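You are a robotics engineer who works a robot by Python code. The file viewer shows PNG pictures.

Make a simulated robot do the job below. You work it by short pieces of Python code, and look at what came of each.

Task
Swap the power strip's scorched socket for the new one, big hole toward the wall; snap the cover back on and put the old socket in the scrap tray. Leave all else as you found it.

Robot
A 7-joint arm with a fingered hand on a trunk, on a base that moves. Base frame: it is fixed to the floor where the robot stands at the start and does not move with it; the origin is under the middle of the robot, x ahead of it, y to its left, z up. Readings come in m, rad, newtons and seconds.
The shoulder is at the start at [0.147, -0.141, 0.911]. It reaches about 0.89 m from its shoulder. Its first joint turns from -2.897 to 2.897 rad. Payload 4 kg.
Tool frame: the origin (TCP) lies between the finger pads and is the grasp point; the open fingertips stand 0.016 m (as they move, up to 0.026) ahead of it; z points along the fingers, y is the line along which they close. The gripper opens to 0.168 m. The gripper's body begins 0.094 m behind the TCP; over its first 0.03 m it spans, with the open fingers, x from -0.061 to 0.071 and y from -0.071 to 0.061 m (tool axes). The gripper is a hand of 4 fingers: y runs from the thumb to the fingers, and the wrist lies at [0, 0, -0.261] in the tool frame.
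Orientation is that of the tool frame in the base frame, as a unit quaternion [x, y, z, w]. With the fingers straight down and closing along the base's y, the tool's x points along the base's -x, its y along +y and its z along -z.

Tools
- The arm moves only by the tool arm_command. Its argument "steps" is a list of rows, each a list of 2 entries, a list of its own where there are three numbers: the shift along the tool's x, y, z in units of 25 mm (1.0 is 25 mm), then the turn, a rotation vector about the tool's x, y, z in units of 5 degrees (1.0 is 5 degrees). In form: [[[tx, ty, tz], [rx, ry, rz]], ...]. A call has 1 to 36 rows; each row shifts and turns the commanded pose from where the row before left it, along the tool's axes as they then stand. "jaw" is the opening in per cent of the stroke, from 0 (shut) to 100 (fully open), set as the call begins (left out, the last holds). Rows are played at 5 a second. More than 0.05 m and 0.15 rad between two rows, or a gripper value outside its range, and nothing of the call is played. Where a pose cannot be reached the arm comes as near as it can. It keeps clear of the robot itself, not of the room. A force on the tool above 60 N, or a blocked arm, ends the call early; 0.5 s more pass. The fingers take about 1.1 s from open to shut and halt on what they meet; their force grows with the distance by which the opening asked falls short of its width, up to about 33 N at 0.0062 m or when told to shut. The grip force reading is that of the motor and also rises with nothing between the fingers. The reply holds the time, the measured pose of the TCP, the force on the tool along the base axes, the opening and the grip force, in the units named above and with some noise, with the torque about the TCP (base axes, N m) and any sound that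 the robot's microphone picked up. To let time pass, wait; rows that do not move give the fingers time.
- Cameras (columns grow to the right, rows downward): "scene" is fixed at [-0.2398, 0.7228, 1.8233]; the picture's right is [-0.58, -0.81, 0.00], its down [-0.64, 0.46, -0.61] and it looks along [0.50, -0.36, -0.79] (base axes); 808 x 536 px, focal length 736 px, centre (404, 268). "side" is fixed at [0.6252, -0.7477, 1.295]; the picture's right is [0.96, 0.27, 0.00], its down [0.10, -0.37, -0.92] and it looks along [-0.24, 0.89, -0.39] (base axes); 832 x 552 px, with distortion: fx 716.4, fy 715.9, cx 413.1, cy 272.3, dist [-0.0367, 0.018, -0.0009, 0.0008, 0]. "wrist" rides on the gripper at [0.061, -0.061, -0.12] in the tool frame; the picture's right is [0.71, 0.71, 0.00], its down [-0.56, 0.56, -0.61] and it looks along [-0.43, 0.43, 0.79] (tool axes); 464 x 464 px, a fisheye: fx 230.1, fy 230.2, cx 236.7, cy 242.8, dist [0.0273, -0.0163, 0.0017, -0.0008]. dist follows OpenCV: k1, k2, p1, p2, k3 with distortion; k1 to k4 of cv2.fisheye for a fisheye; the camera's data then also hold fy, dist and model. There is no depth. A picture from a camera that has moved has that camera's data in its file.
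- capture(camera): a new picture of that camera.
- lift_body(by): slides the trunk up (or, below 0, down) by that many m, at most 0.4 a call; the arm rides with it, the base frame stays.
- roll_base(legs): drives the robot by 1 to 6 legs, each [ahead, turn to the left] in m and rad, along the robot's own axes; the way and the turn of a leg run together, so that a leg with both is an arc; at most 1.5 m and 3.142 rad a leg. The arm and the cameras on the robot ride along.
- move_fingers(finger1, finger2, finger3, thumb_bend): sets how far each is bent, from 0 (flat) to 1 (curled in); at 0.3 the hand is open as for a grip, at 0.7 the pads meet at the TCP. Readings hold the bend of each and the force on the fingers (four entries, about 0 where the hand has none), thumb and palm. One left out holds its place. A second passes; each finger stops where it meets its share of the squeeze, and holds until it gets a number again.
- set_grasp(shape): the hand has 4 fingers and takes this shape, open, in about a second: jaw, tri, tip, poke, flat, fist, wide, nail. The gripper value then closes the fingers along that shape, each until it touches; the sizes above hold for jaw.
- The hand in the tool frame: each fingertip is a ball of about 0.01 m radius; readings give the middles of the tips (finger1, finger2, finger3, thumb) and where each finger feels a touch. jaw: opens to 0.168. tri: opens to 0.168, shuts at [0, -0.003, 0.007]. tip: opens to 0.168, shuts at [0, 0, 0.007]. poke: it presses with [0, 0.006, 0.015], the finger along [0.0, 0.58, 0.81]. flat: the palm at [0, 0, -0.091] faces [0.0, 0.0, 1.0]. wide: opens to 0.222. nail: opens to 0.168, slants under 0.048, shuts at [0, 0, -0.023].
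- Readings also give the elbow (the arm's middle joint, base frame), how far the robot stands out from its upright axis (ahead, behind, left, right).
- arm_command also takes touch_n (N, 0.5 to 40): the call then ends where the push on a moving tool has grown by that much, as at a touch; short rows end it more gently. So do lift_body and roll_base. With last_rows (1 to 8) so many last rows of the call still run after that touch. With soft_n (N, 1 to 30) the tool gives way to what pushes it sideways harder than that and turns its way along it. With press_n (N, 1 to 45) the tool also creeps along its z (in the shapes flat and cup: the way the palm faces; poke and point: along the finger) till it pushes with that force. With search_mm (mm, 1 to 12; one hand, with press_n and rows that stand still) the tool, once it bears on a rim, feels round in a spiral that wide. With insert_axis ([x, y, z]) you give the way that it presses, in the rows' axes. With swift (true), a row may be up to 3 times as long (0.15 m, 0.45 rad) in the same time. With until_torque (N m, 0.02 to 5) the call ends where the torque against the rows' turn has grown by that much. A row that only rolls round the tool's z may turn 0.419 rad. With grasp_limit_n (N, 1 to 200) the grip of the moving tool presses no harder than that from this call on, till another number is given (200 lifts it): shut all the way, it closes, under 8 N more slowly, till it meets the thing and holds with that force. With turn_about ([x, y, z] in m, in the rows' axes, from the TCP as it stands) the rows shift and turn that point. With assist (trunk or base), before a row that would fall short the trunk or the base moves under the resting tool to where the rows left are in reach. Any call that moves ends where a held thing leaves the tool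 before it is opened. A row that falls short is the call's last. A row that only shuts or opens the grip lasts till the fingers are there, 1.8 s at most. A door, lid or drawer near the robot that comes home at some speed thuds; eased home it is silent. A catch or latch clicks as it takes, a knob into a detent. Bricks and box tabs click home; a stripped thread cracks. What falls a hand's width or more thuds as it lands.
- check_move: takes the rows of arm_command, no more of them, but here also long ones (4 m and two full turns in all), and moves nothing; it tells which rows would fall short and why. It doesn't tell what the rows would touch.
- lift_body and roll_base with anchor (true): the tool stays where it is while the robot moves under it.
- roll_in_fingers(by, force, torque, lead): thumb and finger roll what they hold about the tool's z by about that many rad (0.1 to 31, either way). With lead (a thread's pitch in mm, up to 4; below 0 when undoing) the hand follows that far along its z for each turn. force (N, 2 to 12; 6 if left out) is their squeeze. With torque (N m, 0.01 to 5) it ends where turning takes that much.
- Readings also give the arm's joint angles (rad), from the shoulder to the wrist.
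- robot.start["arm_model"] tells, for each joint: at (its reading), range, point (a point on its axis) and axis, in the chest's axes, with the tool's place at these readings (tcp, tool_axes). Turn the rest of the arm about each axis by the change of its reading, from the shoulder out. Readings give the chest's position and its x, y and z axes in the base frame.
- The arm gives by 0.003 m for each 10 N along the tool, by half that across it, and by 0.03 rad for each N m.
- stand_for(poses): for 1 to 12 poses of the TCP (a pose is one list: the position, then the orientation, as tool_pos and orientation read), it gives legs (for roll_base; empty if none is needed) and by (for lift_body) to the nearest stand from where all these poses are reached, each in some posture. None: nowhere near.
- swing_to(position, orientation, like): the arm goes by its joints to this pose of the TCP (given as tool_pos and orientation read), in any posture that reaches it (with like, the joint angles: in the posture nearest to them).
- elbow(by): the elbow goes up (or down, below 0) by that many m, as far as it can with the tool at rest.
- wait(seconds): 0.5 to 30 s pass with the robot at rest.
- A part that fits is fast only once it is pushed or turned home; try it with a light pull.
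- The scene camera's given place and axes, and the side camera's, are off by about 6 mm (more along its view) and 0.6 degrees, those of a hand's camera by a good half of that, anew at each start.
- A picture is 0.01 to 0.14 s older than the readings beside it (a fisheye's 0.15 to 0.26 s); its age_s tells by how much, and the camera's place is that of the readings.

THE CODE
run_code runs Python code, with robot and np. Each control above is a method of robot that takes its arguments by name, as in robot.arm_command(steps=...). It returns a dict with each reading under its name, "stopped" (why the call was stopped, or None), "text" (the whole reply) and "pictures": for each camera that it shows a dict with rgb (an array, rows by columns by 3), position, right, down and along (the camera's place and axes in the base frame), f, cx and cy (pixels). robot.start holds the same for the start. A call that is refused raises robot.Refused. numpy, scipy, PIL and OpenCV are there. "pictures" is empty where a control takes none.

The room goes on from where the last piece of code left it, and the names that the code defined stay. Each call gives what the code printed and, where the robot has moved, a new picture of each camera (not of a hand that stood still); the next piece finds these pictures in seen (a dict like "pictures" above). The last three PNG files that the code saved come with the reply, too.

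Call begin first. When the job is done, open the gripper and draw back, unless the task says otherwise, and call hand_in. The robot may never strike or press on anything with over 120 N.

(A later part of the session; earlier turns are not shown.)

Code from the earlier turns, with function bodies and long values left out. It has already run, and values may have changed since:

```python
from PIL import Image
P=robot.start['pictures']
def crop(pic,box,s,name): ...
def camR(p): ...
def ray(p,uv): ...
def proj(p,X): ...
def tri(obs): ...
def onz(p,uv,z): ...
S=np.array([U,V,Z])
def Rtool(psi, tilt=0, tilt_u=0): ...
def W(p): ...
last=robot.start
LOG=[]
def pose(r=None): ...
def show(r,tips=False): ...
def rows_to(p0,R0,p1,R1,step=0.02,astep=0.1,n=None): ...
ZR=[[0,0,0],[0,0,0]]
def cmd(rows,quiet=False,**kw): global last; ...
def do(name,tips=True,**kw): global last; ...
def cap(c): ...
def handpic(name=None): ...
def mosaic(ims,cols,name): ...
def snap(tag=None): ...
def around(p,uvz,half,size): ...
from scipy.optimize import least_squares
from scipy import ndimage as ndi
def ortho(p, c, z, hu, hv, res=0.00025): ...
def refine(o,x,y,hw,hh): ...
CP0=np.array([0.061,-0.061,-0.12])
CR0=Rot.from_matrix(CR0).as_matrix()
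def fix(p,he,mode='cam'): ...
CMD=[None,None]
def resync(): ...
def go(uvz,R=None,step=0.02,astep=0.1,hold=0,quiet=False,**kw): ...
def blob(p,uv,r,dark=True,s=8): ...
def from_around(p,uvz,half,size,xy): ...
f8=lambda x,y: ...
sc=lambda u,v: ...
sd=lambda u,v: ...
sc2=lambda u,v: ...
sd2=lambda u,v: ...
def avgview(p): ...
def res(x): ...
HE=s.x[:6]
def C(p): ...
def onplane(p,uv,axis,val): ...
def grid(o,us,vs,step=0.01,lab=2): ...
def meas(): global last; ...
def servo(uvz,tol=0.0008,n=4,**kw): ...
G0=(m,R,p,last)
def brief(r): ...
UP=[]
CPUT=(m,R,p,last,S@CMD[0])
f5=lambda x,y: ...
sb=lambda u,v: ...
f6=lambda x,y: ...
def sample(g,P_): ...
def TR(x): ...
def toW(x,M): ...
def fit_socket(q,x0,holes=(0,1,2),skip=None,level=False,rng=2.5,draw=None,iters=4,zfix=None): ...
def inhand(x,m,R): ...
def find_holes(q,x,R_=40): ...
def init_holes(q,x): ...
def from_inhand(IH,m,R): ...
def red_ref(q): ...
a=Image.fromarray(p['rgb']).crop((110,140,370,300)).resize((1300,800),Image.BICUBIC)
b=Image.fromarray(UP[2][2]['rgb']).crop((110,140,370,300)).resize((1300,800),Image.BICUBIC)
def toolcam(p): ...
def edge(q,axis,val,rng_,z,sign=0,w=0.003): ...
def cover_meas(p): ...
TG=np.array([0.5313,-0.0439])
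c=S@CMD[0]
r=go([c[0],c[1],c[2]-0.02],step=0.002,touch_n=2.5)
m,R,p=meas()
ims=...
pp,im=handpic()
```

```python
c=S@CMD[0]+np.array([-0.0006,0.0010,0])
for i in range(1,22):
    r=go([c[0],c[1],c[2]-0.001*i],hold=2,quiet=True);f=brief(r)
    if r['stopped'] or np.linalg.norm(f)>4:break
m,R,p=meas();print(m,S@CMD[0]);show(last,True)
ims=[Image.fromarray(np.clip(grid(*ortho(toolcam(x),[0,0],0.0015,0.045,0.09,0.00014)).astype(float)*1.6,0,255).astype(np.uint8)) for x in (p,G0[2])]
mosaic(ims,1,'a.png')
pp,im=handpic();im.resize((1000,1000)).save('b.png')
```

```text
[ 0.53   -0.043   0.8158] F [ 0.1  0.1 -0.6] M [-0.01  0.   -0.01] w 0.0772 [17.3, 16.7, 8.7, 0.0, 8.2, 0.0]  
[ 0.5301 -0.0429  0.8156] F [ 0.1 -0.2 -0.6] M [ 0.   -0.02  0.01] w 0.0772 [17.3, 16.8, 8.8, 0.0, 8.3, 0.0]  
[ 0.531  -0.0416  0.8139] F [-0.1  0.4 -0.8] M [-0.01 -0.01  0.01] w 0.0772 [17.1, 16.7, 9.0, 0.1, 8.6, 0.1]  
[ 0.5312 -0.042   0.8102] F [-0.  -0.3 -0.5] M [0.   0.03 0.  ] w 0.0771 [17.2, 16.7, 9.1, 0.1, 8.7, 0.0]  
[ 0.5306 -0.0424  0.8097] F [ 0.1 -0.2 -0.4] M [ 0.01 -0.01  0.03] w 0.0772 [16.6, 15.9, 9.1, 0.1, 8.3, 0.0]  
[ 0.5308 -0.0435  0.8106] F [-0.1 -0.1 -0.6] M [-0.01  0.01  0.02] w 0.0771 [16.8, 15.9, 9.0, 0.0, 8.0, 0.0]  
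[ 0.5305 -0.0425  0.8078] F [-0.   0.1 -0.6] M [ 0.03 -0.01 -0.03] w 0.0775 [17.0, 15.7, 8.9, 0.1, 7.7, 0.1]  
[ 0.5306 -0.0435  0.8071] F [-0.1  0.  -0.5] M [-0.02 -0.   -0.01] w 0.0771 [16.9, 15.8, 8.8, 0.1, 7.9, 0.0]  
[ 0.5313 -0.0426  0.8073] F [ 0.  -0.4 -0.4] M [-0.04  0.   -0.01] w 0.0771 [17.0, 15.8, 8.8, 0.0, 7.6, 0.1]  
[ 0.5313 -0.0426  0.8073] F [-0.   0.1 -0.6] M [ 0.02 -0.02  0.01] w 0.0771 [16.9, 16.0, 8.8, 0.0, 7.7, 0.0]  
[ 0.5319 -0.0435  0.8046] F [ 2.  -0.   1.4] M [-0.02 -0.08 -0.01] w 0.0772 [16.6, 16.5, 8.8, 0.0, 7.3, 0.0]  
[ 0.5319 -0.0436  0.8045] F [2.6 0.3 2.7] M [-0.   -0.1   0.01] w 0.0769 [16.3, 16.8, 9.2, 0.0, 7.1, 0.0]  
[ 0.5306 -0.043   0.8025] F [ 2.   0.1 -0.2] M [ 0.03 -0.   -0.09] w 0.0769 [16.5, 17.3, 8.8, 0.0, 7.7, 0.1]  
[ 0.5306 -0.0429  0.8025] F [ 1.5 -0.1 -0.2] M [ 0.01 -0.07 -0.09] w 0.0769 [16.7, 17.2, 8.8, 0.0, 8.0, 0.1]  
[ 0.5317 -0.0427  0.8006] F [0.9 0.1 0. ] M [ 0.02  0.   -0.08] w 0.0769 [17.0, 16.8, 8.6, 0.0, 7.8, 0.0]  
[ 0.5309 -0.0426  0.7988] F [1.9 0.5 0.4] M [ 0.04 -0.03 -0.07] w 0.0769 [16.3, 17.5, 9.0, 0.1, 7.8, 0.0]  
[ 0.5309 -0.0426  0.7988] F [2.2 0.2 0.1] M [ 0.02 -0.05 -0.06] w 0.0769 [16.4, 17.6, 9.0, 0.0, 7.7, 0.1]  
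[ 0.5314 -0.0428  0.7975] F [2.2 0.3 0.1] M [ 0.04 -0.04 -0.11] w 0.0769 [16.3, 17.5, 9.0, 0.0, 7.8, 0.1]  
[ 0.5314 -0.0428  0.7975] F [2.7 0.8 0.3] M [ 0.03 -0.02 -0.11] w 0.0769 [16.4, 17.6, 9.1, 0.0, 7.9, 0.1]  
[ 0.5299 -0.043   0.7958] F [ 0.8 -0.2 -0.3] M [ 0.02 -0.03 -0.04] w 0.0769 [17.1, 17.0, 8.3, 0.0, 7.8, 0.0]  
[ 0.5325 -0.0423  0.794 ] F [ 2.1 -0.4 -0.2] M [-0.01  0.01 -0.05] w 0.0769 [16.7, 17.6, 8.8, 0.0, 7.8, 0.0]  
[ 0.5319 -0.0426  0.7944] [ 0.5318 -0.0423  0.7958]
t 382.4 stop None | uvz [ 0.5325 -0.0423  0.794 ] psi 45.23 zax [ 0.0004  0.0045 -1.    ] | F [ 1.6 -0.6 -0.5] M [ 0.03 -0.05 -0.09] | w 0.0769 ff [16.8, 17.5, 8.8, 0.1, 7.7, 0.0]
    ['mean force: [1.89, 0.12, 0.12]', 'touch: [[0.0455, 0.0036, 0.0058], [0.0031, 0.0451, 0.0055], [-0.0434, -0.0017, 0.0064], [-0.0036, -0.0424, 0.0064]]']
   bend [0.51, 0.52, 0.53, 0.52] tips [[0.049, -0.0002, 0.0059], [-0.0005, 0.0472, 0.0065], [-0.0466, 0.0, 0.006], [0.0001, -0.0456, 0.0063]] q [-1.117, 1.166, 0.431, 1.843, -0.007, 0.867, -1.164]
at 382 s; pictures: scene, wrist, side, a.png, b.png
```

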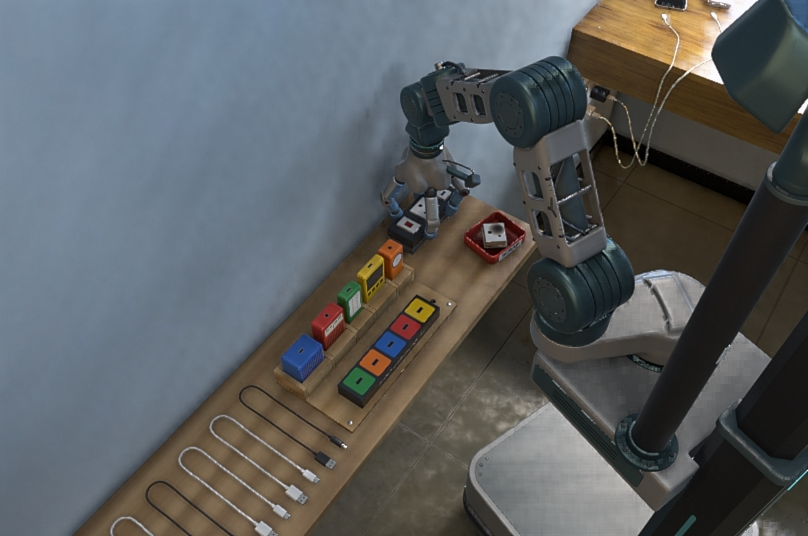

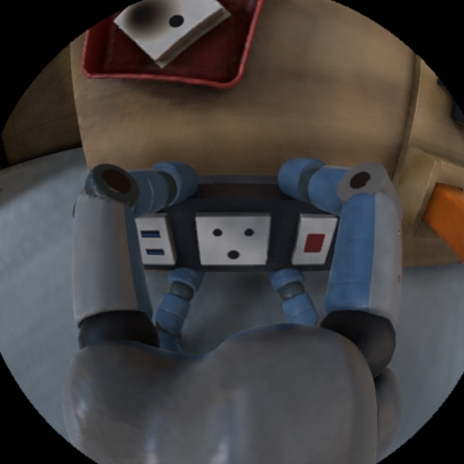

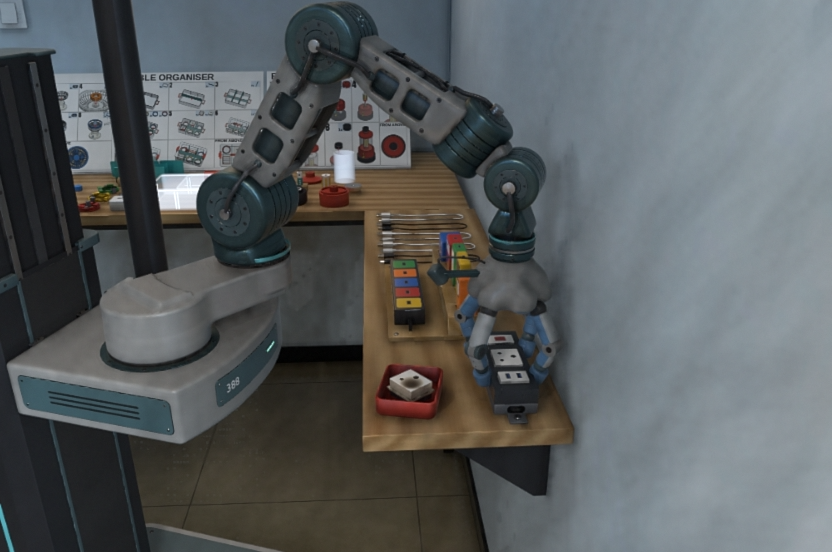

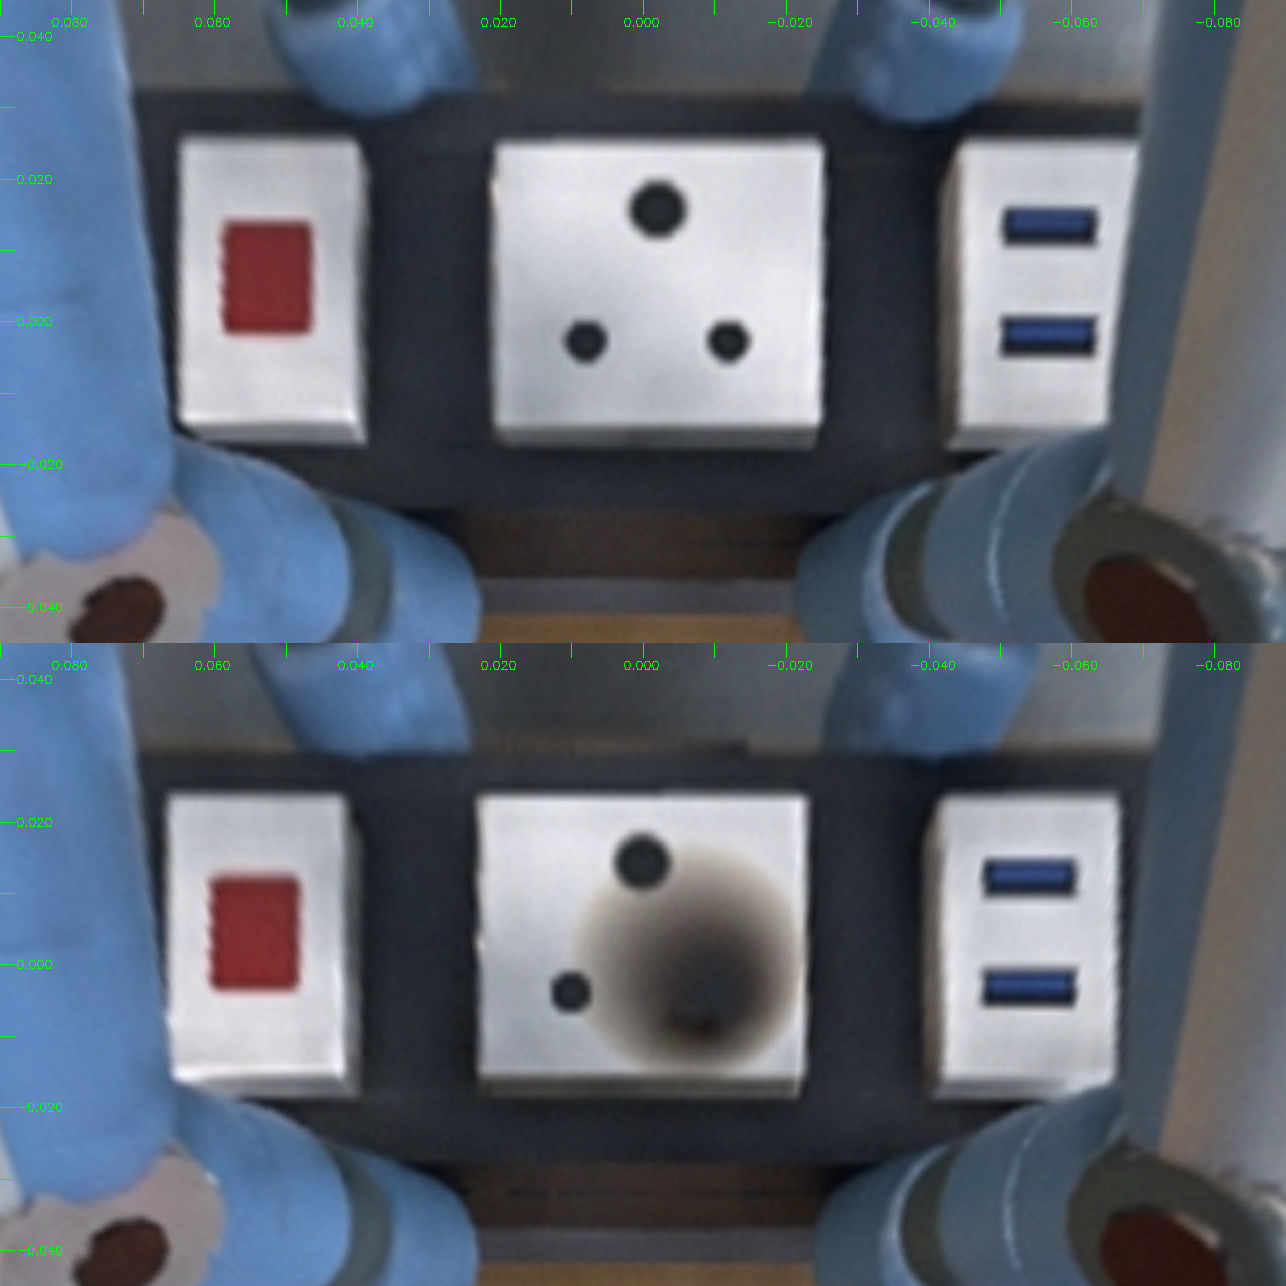

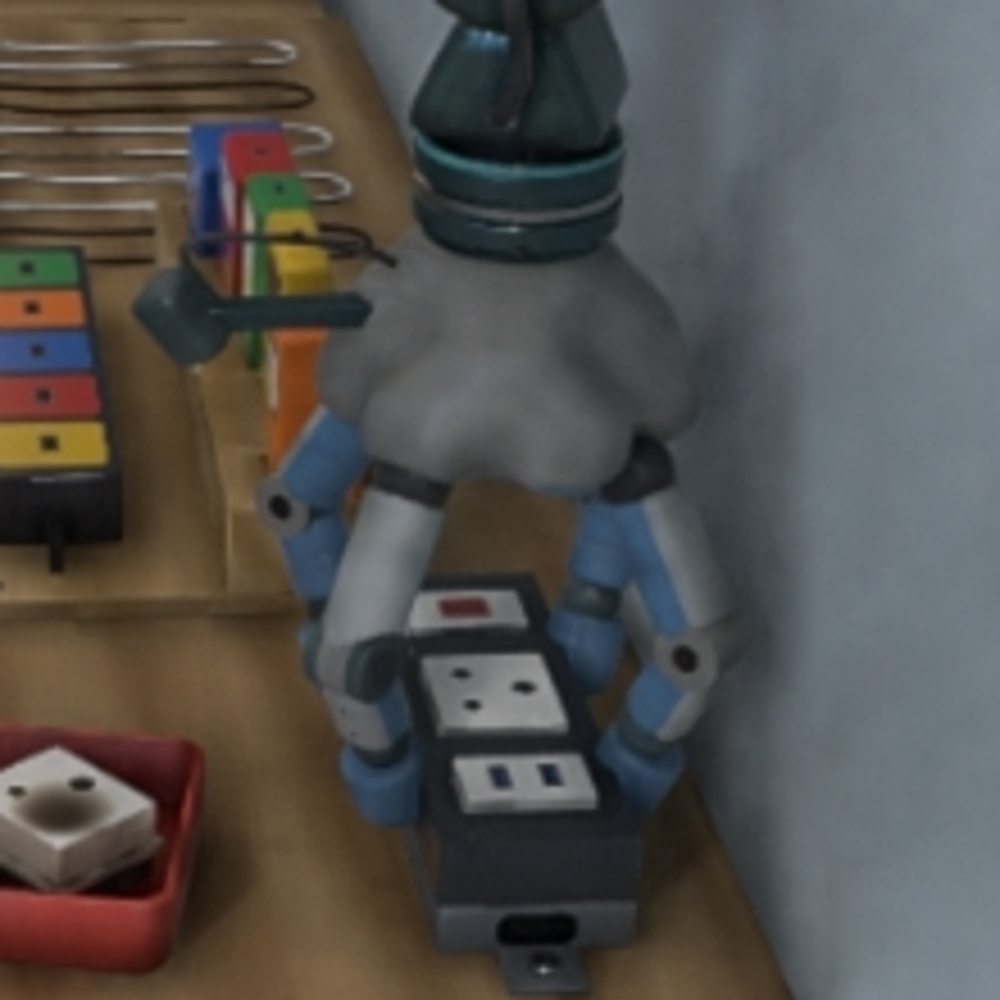

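```python
c=S@CMD[0]+np.array([0.0005,0,0]);heard=None
for i in range(1,16):
    r=go([c[0],c[1],c[2]-0.001*i],hold=2,quiet=True);f=brief(r)
    if 'heard' in r['text'] and heard is None:heard=i
    if r['stopped'] or f[2]>22 or (heard and f[2]>15):break
m,R,p=meas();print(m,S@CMD[0]);show(last,True)
pp,im=handpic();im.resize((1000,1000)).save('b.png')
```

```text
[ 0.5321 -0.044   0.7932] F [0.4 0.2 0.7] M [-0.1  -0.08 -0.1 ] w 0.077 [16.8, 17.0, 8.2, 0.1, 8.2, 0.1]  ['heard: snap']
[ 0.5321 -0.044   0.7933] F [0.  0.5 0.8] M [-0.1  -0.07 -0.03] w 0.077 [16.8, 16.7, 8.1, 0.0, 8.2, 0.0]  
[ 0.532  -0.0441  0.7932] F [1.9 1.4 2.5] M [-0.12 -0.05 -0.11] w 0.077 [16.1, 17.4, 8.5, 0.0, 8.0, 0.0]  
[ 0.532 -0.044  0.793] F [2.7 0.5 5.1] M [-0.05 -0.07 -0.09] w 0.077 [16.2, 17.8, 9.0, 0.1, 7.7, 0.0]  
[ 0.532  -0.044   0.7929] F [2.7 0.5 7. ] M [-0.05 -0.02 -0.02] w 0.077 [16.4, 17.8, 8.9, 0.0, 7.5, 0.0]  
[ 0.5321 -0.044   0.7927] F [ 0.9 -0.6  8.9] M [-0.07 -0.03 -0.08] w 0.077 [17.3, 17.6, 8.6, 0.0, 7.8, 0.0]  
[ 0.5314 -0.0432  0.7924] F [-0.5  0.4 12.3] M [-0.01 -0.03 -0.07] w 0.077 [17.7, 17.4, 8.2, 0.0, 8.6, 0.0]  
[ 0.5315 -0.0432  0.7922] F [-1.2  0.8 14.4] M [-0.04  0.01 -0.04] w 0.0776 [17.8, 17.3, 8.3, 0.1, 8.8, 0.0]  
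[ 0.5315 -0.0432  0.7922] F [-0.8  1.  14.6] M [ 0.    0.01 -0.04] w 0.0776 [17.7, 17.2, 8.4, 0.0, 8.9, 0.0]  
[ 0.5315 -0.0432  0.792 ] F [-1.3  1.2 16.5] M [ 0.   -0.02 -0.05] w 0.0776 [17.9, 17.2, 8.6, 0.0, 9.2, 0.0]  
[ 0.5314 -0.0436  0.793 ] [ 0.5323 -0.0423  0.7858]
t 393.9 stop None | uvz [ 0.5315 -0.0432  0.792 ] psi 45.23 zax [ 0.0021  0.0034 -1.    ] | F [-1.9  1.1 16.2] M [ 0.    0.   -0.09] | w 0.0776 ff [18.0, 17.2, 8.7, 0.1, 9.3, 0.1]
    ['mean force: [-1.73, 0.91, 16.34]', 'touch: [[0.044, 0.004, 0.0061], [0.003, 0.0442, 0.0048], [-0.0438, -0.0031, 0.0044], [-0.0033, -0.0428, 0.0047]]']
   bend [0.51, 0.52, 0.53, 0.52] tips [[0.049, -0.0002, 0.0059], [-0.0005, 0.0472, 0.0065], [-0.0466, 0.0, 0.006], [0.0, -0.0465, 0.0048]] q [-1.114, 1.161, 0.438, 1.843, -0.005, 0.857, -1.164]
at 394 s; pictures: scene, wrist, side, b.png
```

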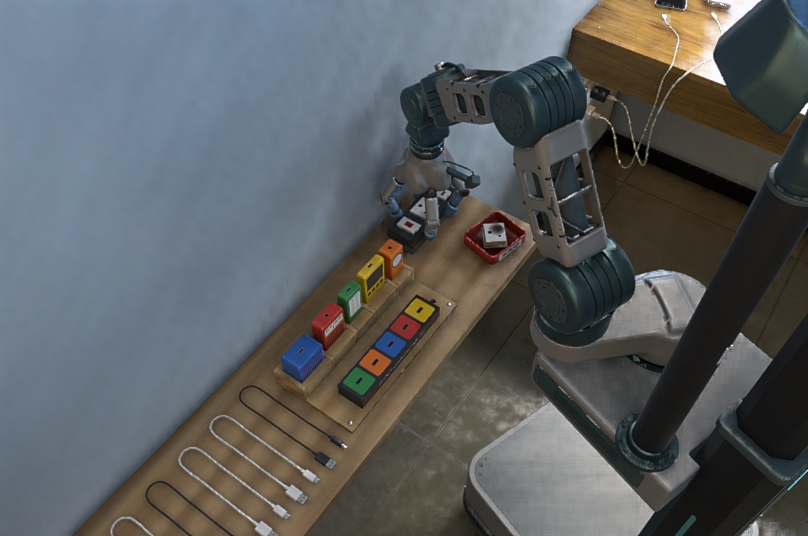

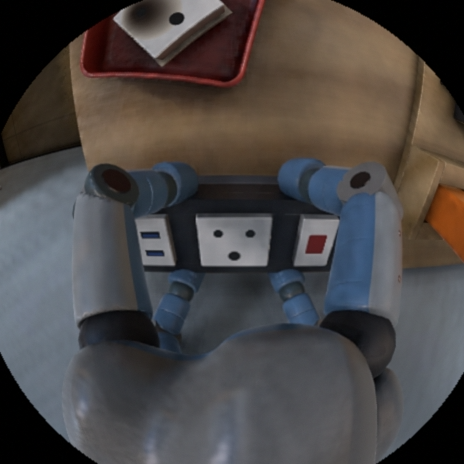

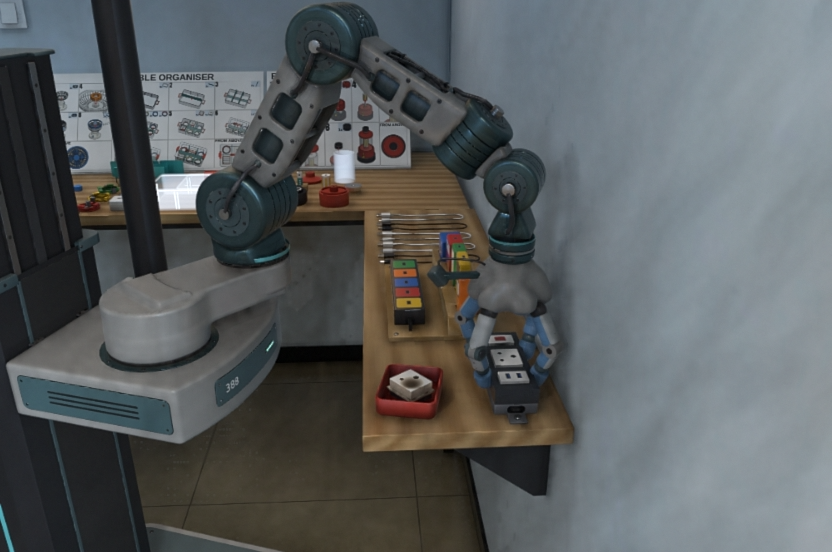

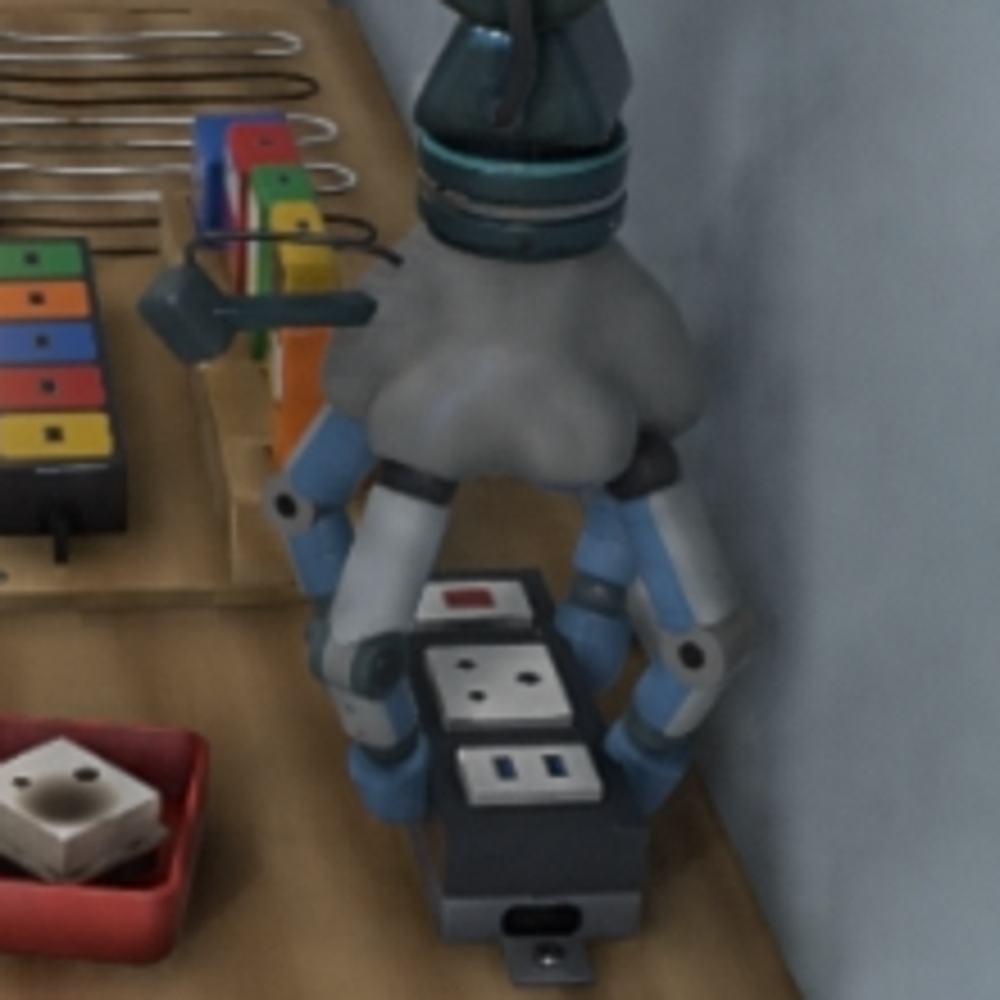

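```python
c=S@CMD[0];z=c[2];f=np.array([0,0,16.])
for i in range(24):
    z+=0.0012 if f[2]>4 else 0.0005
    r=go([c[0],c[1],z],hold=2,quiet=True);f=brief(r)
    if r['stopped'] or f[2]<-3 or 'heard' in r['text'] or z>0.799:break
r=go([c[0],c[1],z-0.0015],hold=2,quiet=True);f=brief(r)
```

```text
[ 0.5315 -0.0432  0.7921] F [-1.3  1.3 14.6] M [-0.06  0.02 -0.05] w 0.0776 [17.9, 17.3, 8.7, 0.0, 9.2, 0.0]  
[ 0.5315 -0.0432  0.7922] F [-0.9  0.7 12.6] M [-0.03  0.01 -0.06] w 0.0776 [17.8, 17.3, 8.7, 0.0, 9.1, 0.0]  
[ 0.5315 -0.0432  0.7923] F [-0.6  0.6  9.7] M [-0.04 -0.01 -0.06] w 0.0776 [17.7, 17.4, 8.8, 0.0, 9.0, 0.0]  
[ 0.5314 -0.0432  0.7924] F [ 1.  -0.5  7.4] M [-0.05 -0.02 -0.03] w 0.0776 [17.2, 17.2, 9.2, 0.0, 8.4, 0.0]  
[ 0.5314 -0.0432  0.7925] F [-0.1  0.2  5.2] M [-0.08 -0.08 -0.04] w 0.0776 [17.2, 17.0, 9.0, 0.0, 8.7, 0.0]  
[ 0.5313 -0.0431  0.7927] F [ 1.  -0.9  2.8] M [-0.12 -0.03 -0.02] w 0.0776 [17.0, 17.4, 8.8, 0.0, 7.9, 0.0]  
[ 0.5313 -0.0431  0.7929] F [ 3.  -0.9  0.3] M [-0.1  -0.08 -0.08] w 0.0776 [16.2, 18.1, 8.7, 0.0, 7.4, 0.0]  
[ 0.5313 -0.0431  0.7929] F [ 3.7 -0.8  0.1] M [-0.11 -0.09 -0.11] w 0.0776 [16.2, 18.1, 8.9, 0.1, 7.3, 0.0]  
[ 0.5326 -0.0443  0.7932] F [ 2.8  0.2 -1.6] M [-0.12 -0.08 -0.08] w 0.0776 [16.0, 17.7, 8.7, 0.0, 7.6, 0.0]  
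[ 0.5326 -0.0443  0.7931] F [ 2.9  0.4 -2. ] M [-0.09 -0.12 -0.11] w 0.0776 [15.9, 17.7, 8.5, 0.0, 7.6, 0.1]  
[ 0.5326 -0.0443  0.7933] F [ 2.9  0.5 -3.4] M [-0.13 -0.07 -0.06] w 0.0776 [15.9, 17.7, 8.6, 0.0, 7.5, 0.0]  
[ 0.5327 -0.0443  0.7932] F [ 0.6 -0.1 -0. ] M [-0.09 -0.08 -0.06] w 0.0774 [16.6, 16.6, 8.4, 0.0, 8.0, 0.0]
at 407 s; pictures: scene, wrist, side
```

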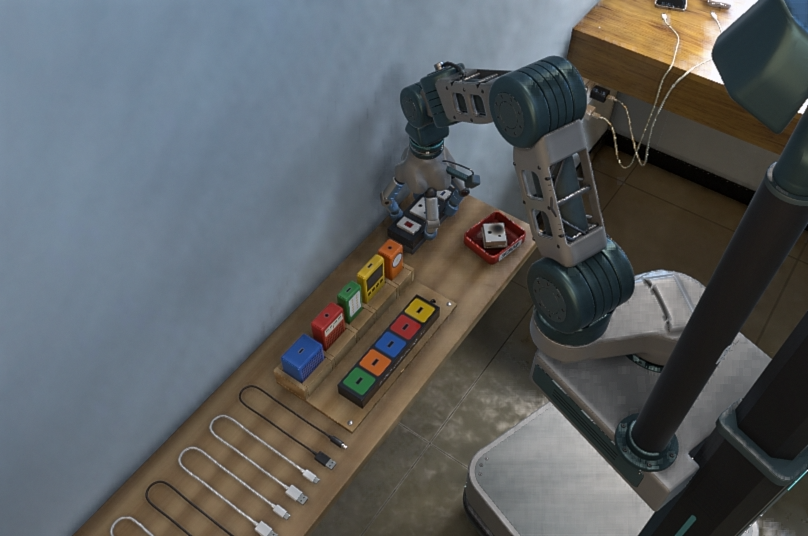

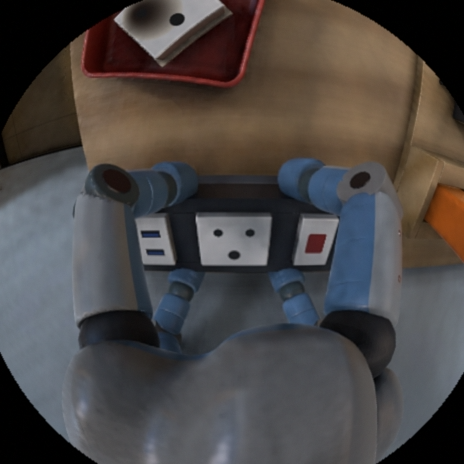

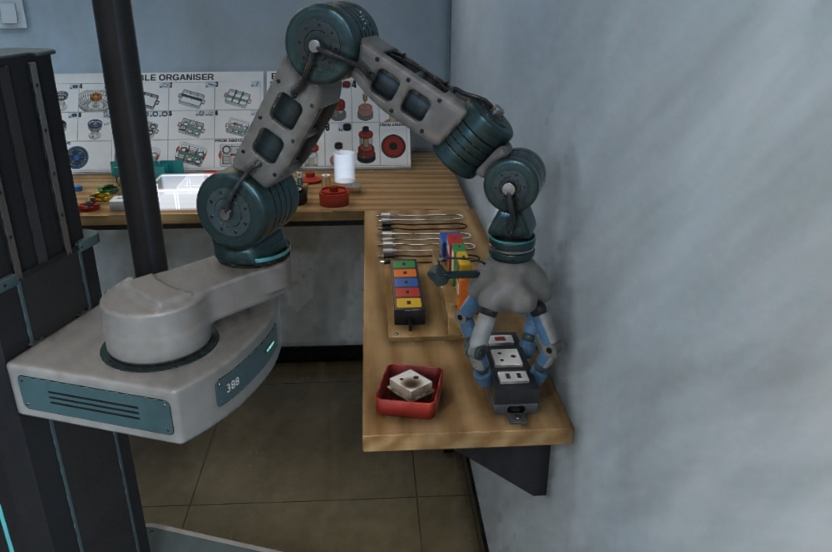

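```python
n0=len(LOG)
r=cmd([ZR]*6,jaw=63);show(r,True)
c=S@CMD[0]
r=go([c[0]-0.0005,c[1],0.83],step=0.003,touch_n=2.5)
if not r['stopped']:
    r=go([0.52,c[1],0.87],step=0.008)
    r=go([0.47,-0.045,0.88],step=0.012)
    r=go([0.48,-0.045,0.85],jaw=100,hold=3)
    m,R,p=meas();crop(p,(100,20,380,300),4,'c.png')
    r=go([0.42,-0.10,1.0],Rtool(70))
    r=do('wait',seconds=2.0,tips=False)
    s1,d1=cap('scene'),cap('side')
    f=lambda pic,box,s:Image.fromarray(pic['rgb']).crop(box).resize((int((box[2]-box[0])*s),int((box[3]-box[1])*s)),Image.BICUBIC)
    mosaic([f(P['side'],(360,300,580,450),5),f(d1,(360,300,580,450),5)],1,'a.png')
    mosaic([f(P['scene'],(100,160,560,536),1.8),f(s1,(100,160,560,536),1.8)],2,'b.png')
print([l for r in LOG for l in r['text'].split('\n') if 'heard' in l])
```

```text
t 409.2 stop None | uvz [ 0.5326 -0.0442  0.7932] psi 45.35 zax [ 0.0021  0.0034 -1.    ] | F [ 0.9 -0.1  0.6] M [0.03 0.01 0.02] | w 0.1063 ff [0.0, 0.0, 0.0, 0.1, 0.0, 0.1]
    ['mean force: [-0.08, -0.06, 0.3]', "joints allow a turn about the tool's z of: [4.189, -1.92]"]
t 409.2 stop None | uvz [ 0.5326 -0.0442  0.7932] psi 45.35 zax [ 0.0021  0.0034 -1.    ] | F [ 0.9 -0.1  0.6] M [0.03 0.01 0.02] | w 0.1063 ff [0.0, 0.0, 0.0, 0.1, 0.0, 0.1]
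    ['mean force: [-0.08, -0.06, 0.3]', "joints allow a turn about the tool's z of: [4.189, -1.92]"]
   bend [0.45, 0.45, 0.45, 0.45] tips [[0.0619, -0.0002, 0.0073], [0.0004, 0.0619, 0.0061], [-0.0627, -0.0012, 0.0061], [-0.0002, -0.0629, 0.0063]] q [-1.11, 1.157, 0.433, 1.845, -0.005, 0.866, -1.166]
t 412.1 stop None | uvz [ 0.5308 -0.0431  0.8281] psi 45.35 zax [ 0.0021  0.0034 -1.    ] | F [ 0.2 -0.6 -0.6] M [-0.03  0.02 -0.01] | w 0.1063 ff [0.0, 0.0, 0.0, 0.0, 0.0, 0.0]
    ["joints allow a turn about the tool's z of: [4.189, -1.92]"]
t 413.8 stop None | uvz [ 0.5184 -0.0441  0.8684] psi 45.35 zax [ 0.0021  0.0034 -1.    ] | F [ 0.6 -0.6  0.2] M [-0.01  0.03 -0.01] | w 0.1063 ff [0.1, 0.1, 0.0, 0.1, 0.1, 0.0]
    ["joints allow a turn about the tool's z of: [4.189, -1.92]"]
t 415.2 stop None | uvz [ 0.4696 -0.0454  0.8799] psi 45.35 zax [ 0.0038  0.0023 -1.    ] | F [-0.2  0.4  0.1] M [-0.01  0.01 -0.01] | w 0.1063 ff [0.0, 0.1, 0.1, 0.0, 0.1, 0.1]
    ["joints allow a turn about the tool's z of: [4.189, -1.745]"]
t 416.3 stop None | uvz [ 0.4802 -0.0444  0.85  ] psi 45.35 zax [ 0.0021  0.0034 -1.    ] | F [-0.3  0.5 -0.3] M [ 0.03 -0.01  0.01] | w 0.1675 ff [0.0, 0.0, 0.0, 0.0, 0.1, 0.0]
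    ['mean force: [0.11, -0.01, -0.37]', "joints allow a turn about the tool's z of: [4.189, -1.745]"]
t 419.1 stop None | uvz [ 0.4197 -0.1013  1.0004] psi 70.08 zax [-0.0013 -0.0038 -1.    ] | F [ 0.6 -0.1  0. ] M [ 0.01  0.02 -0.01] | w 0.1675 ff [0.1, 0.1, 0.1, 0.0, 0.0, 0.0]
    ["joints allow a turn about the tool's z of: [4.887, -1.047]"]
t 421.1 stop None | uvz [ 0.4197 -0.1013  0.9999] psi 70.08 zax [-0.0032 -0.0031 -1.    ] | F [-0.1 -0.7  0.8] M [ 0.02  0.02 -0.01] | w 0.1675 ff [0.0, 0.0, 0.0, 0.0, 0.0, 0.0]
    ['mean force: [-0.16, 0.0, 0.07]']
['heard: pop', 'heard: pop', 'heard: snap', 'heard: snap']
at 421 s; pictures: scene, wrist, side, c.png, a.png, b.png
```

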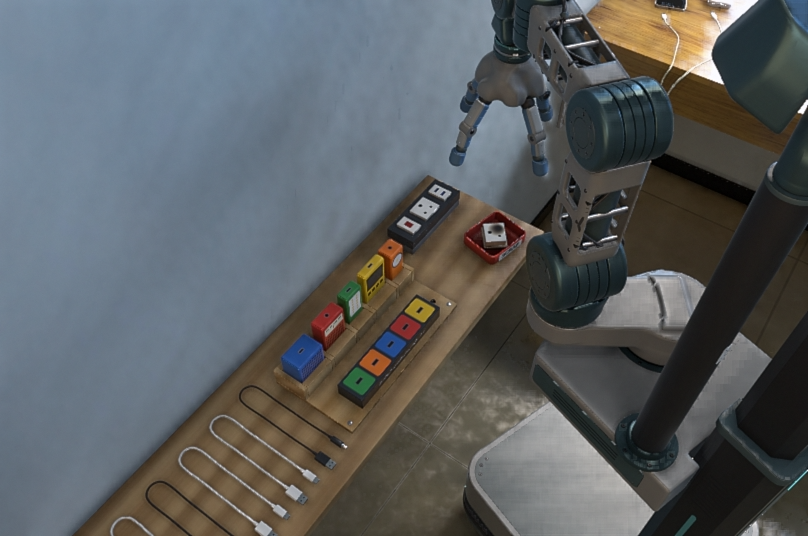

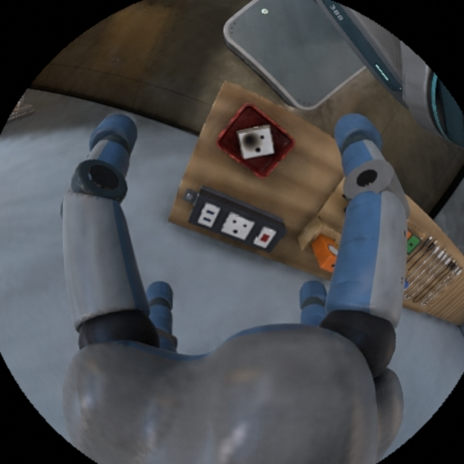

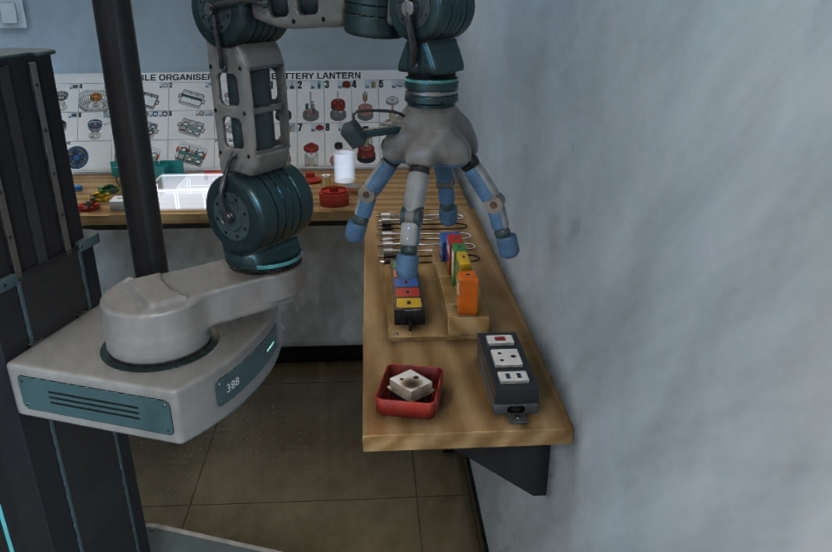

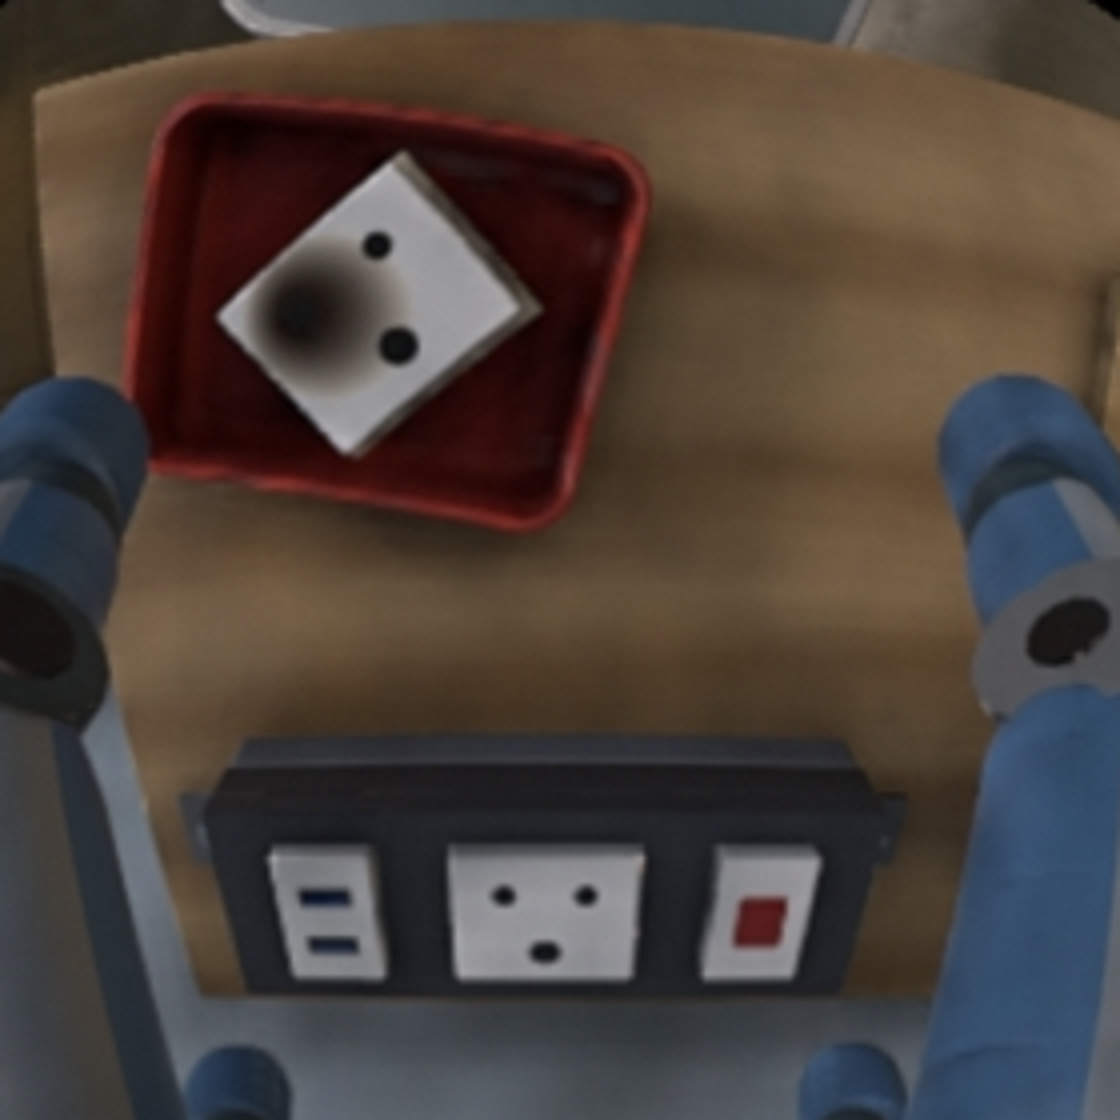

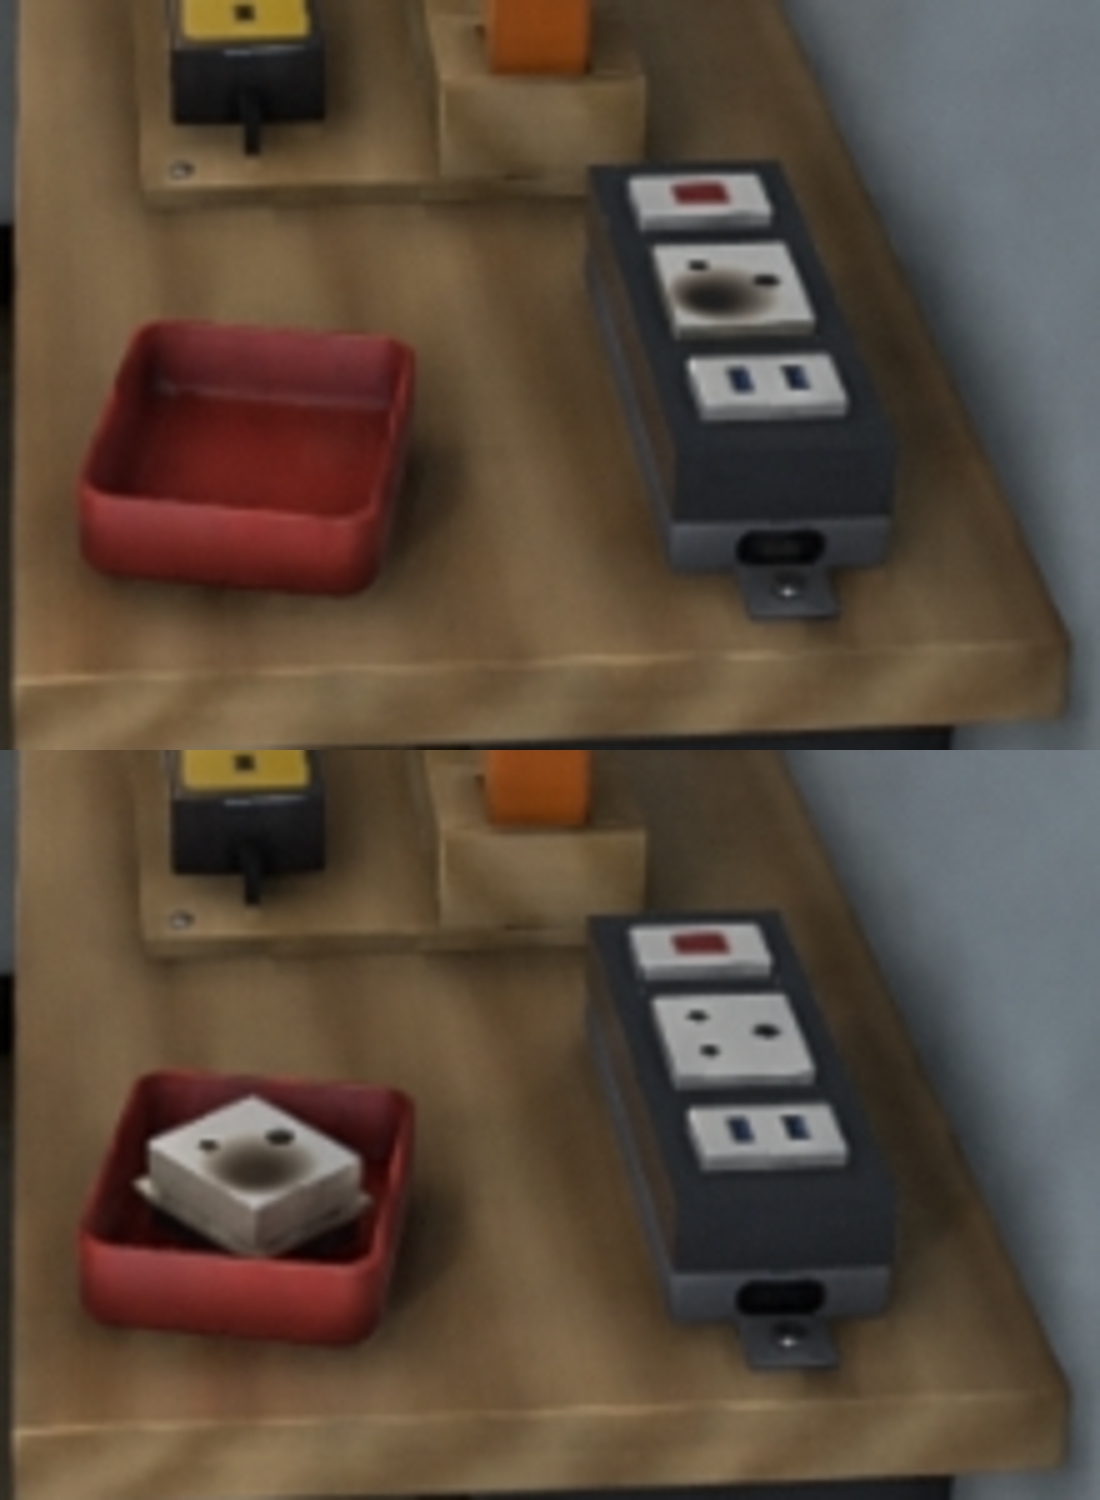

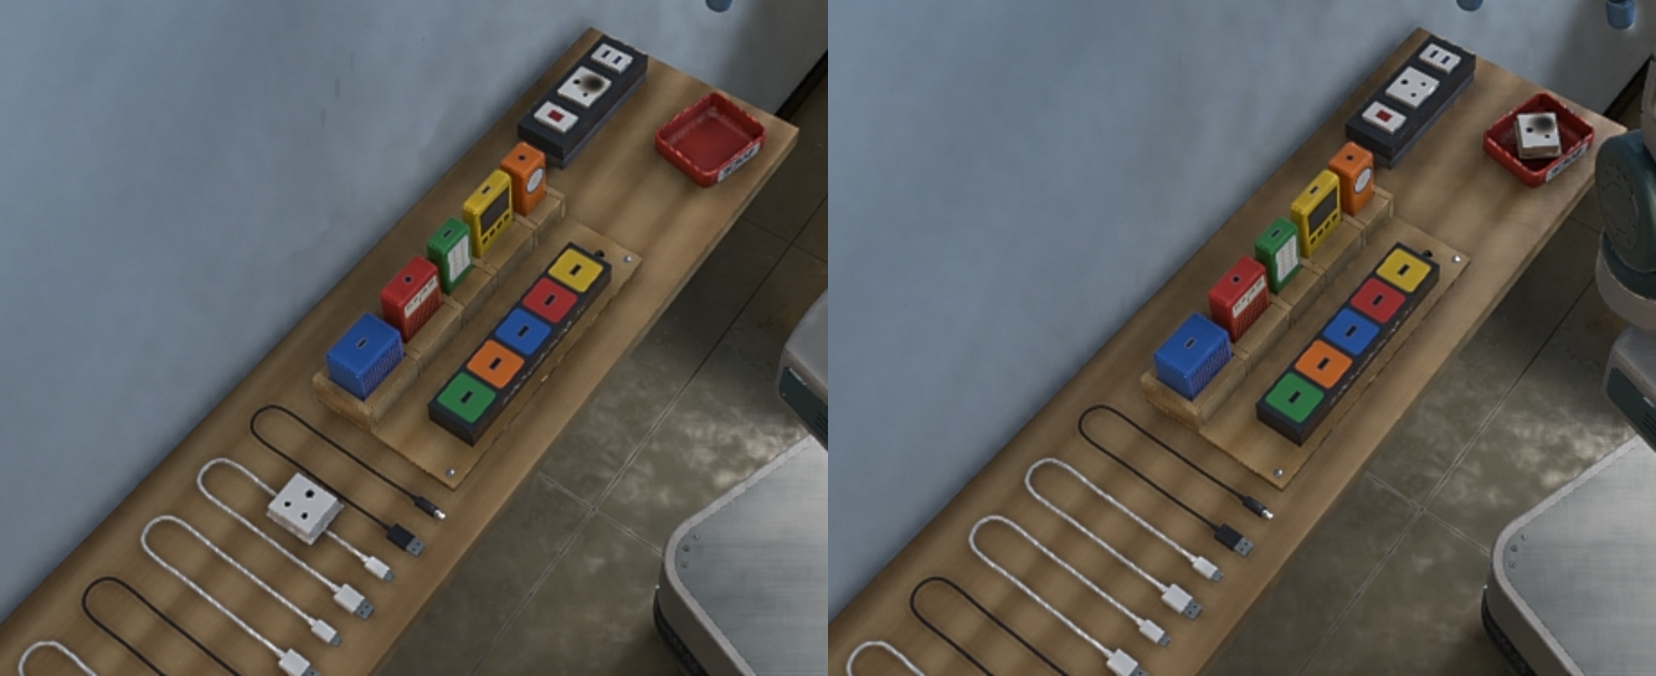

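Request:
hand_in()

```text
Handed in.
```

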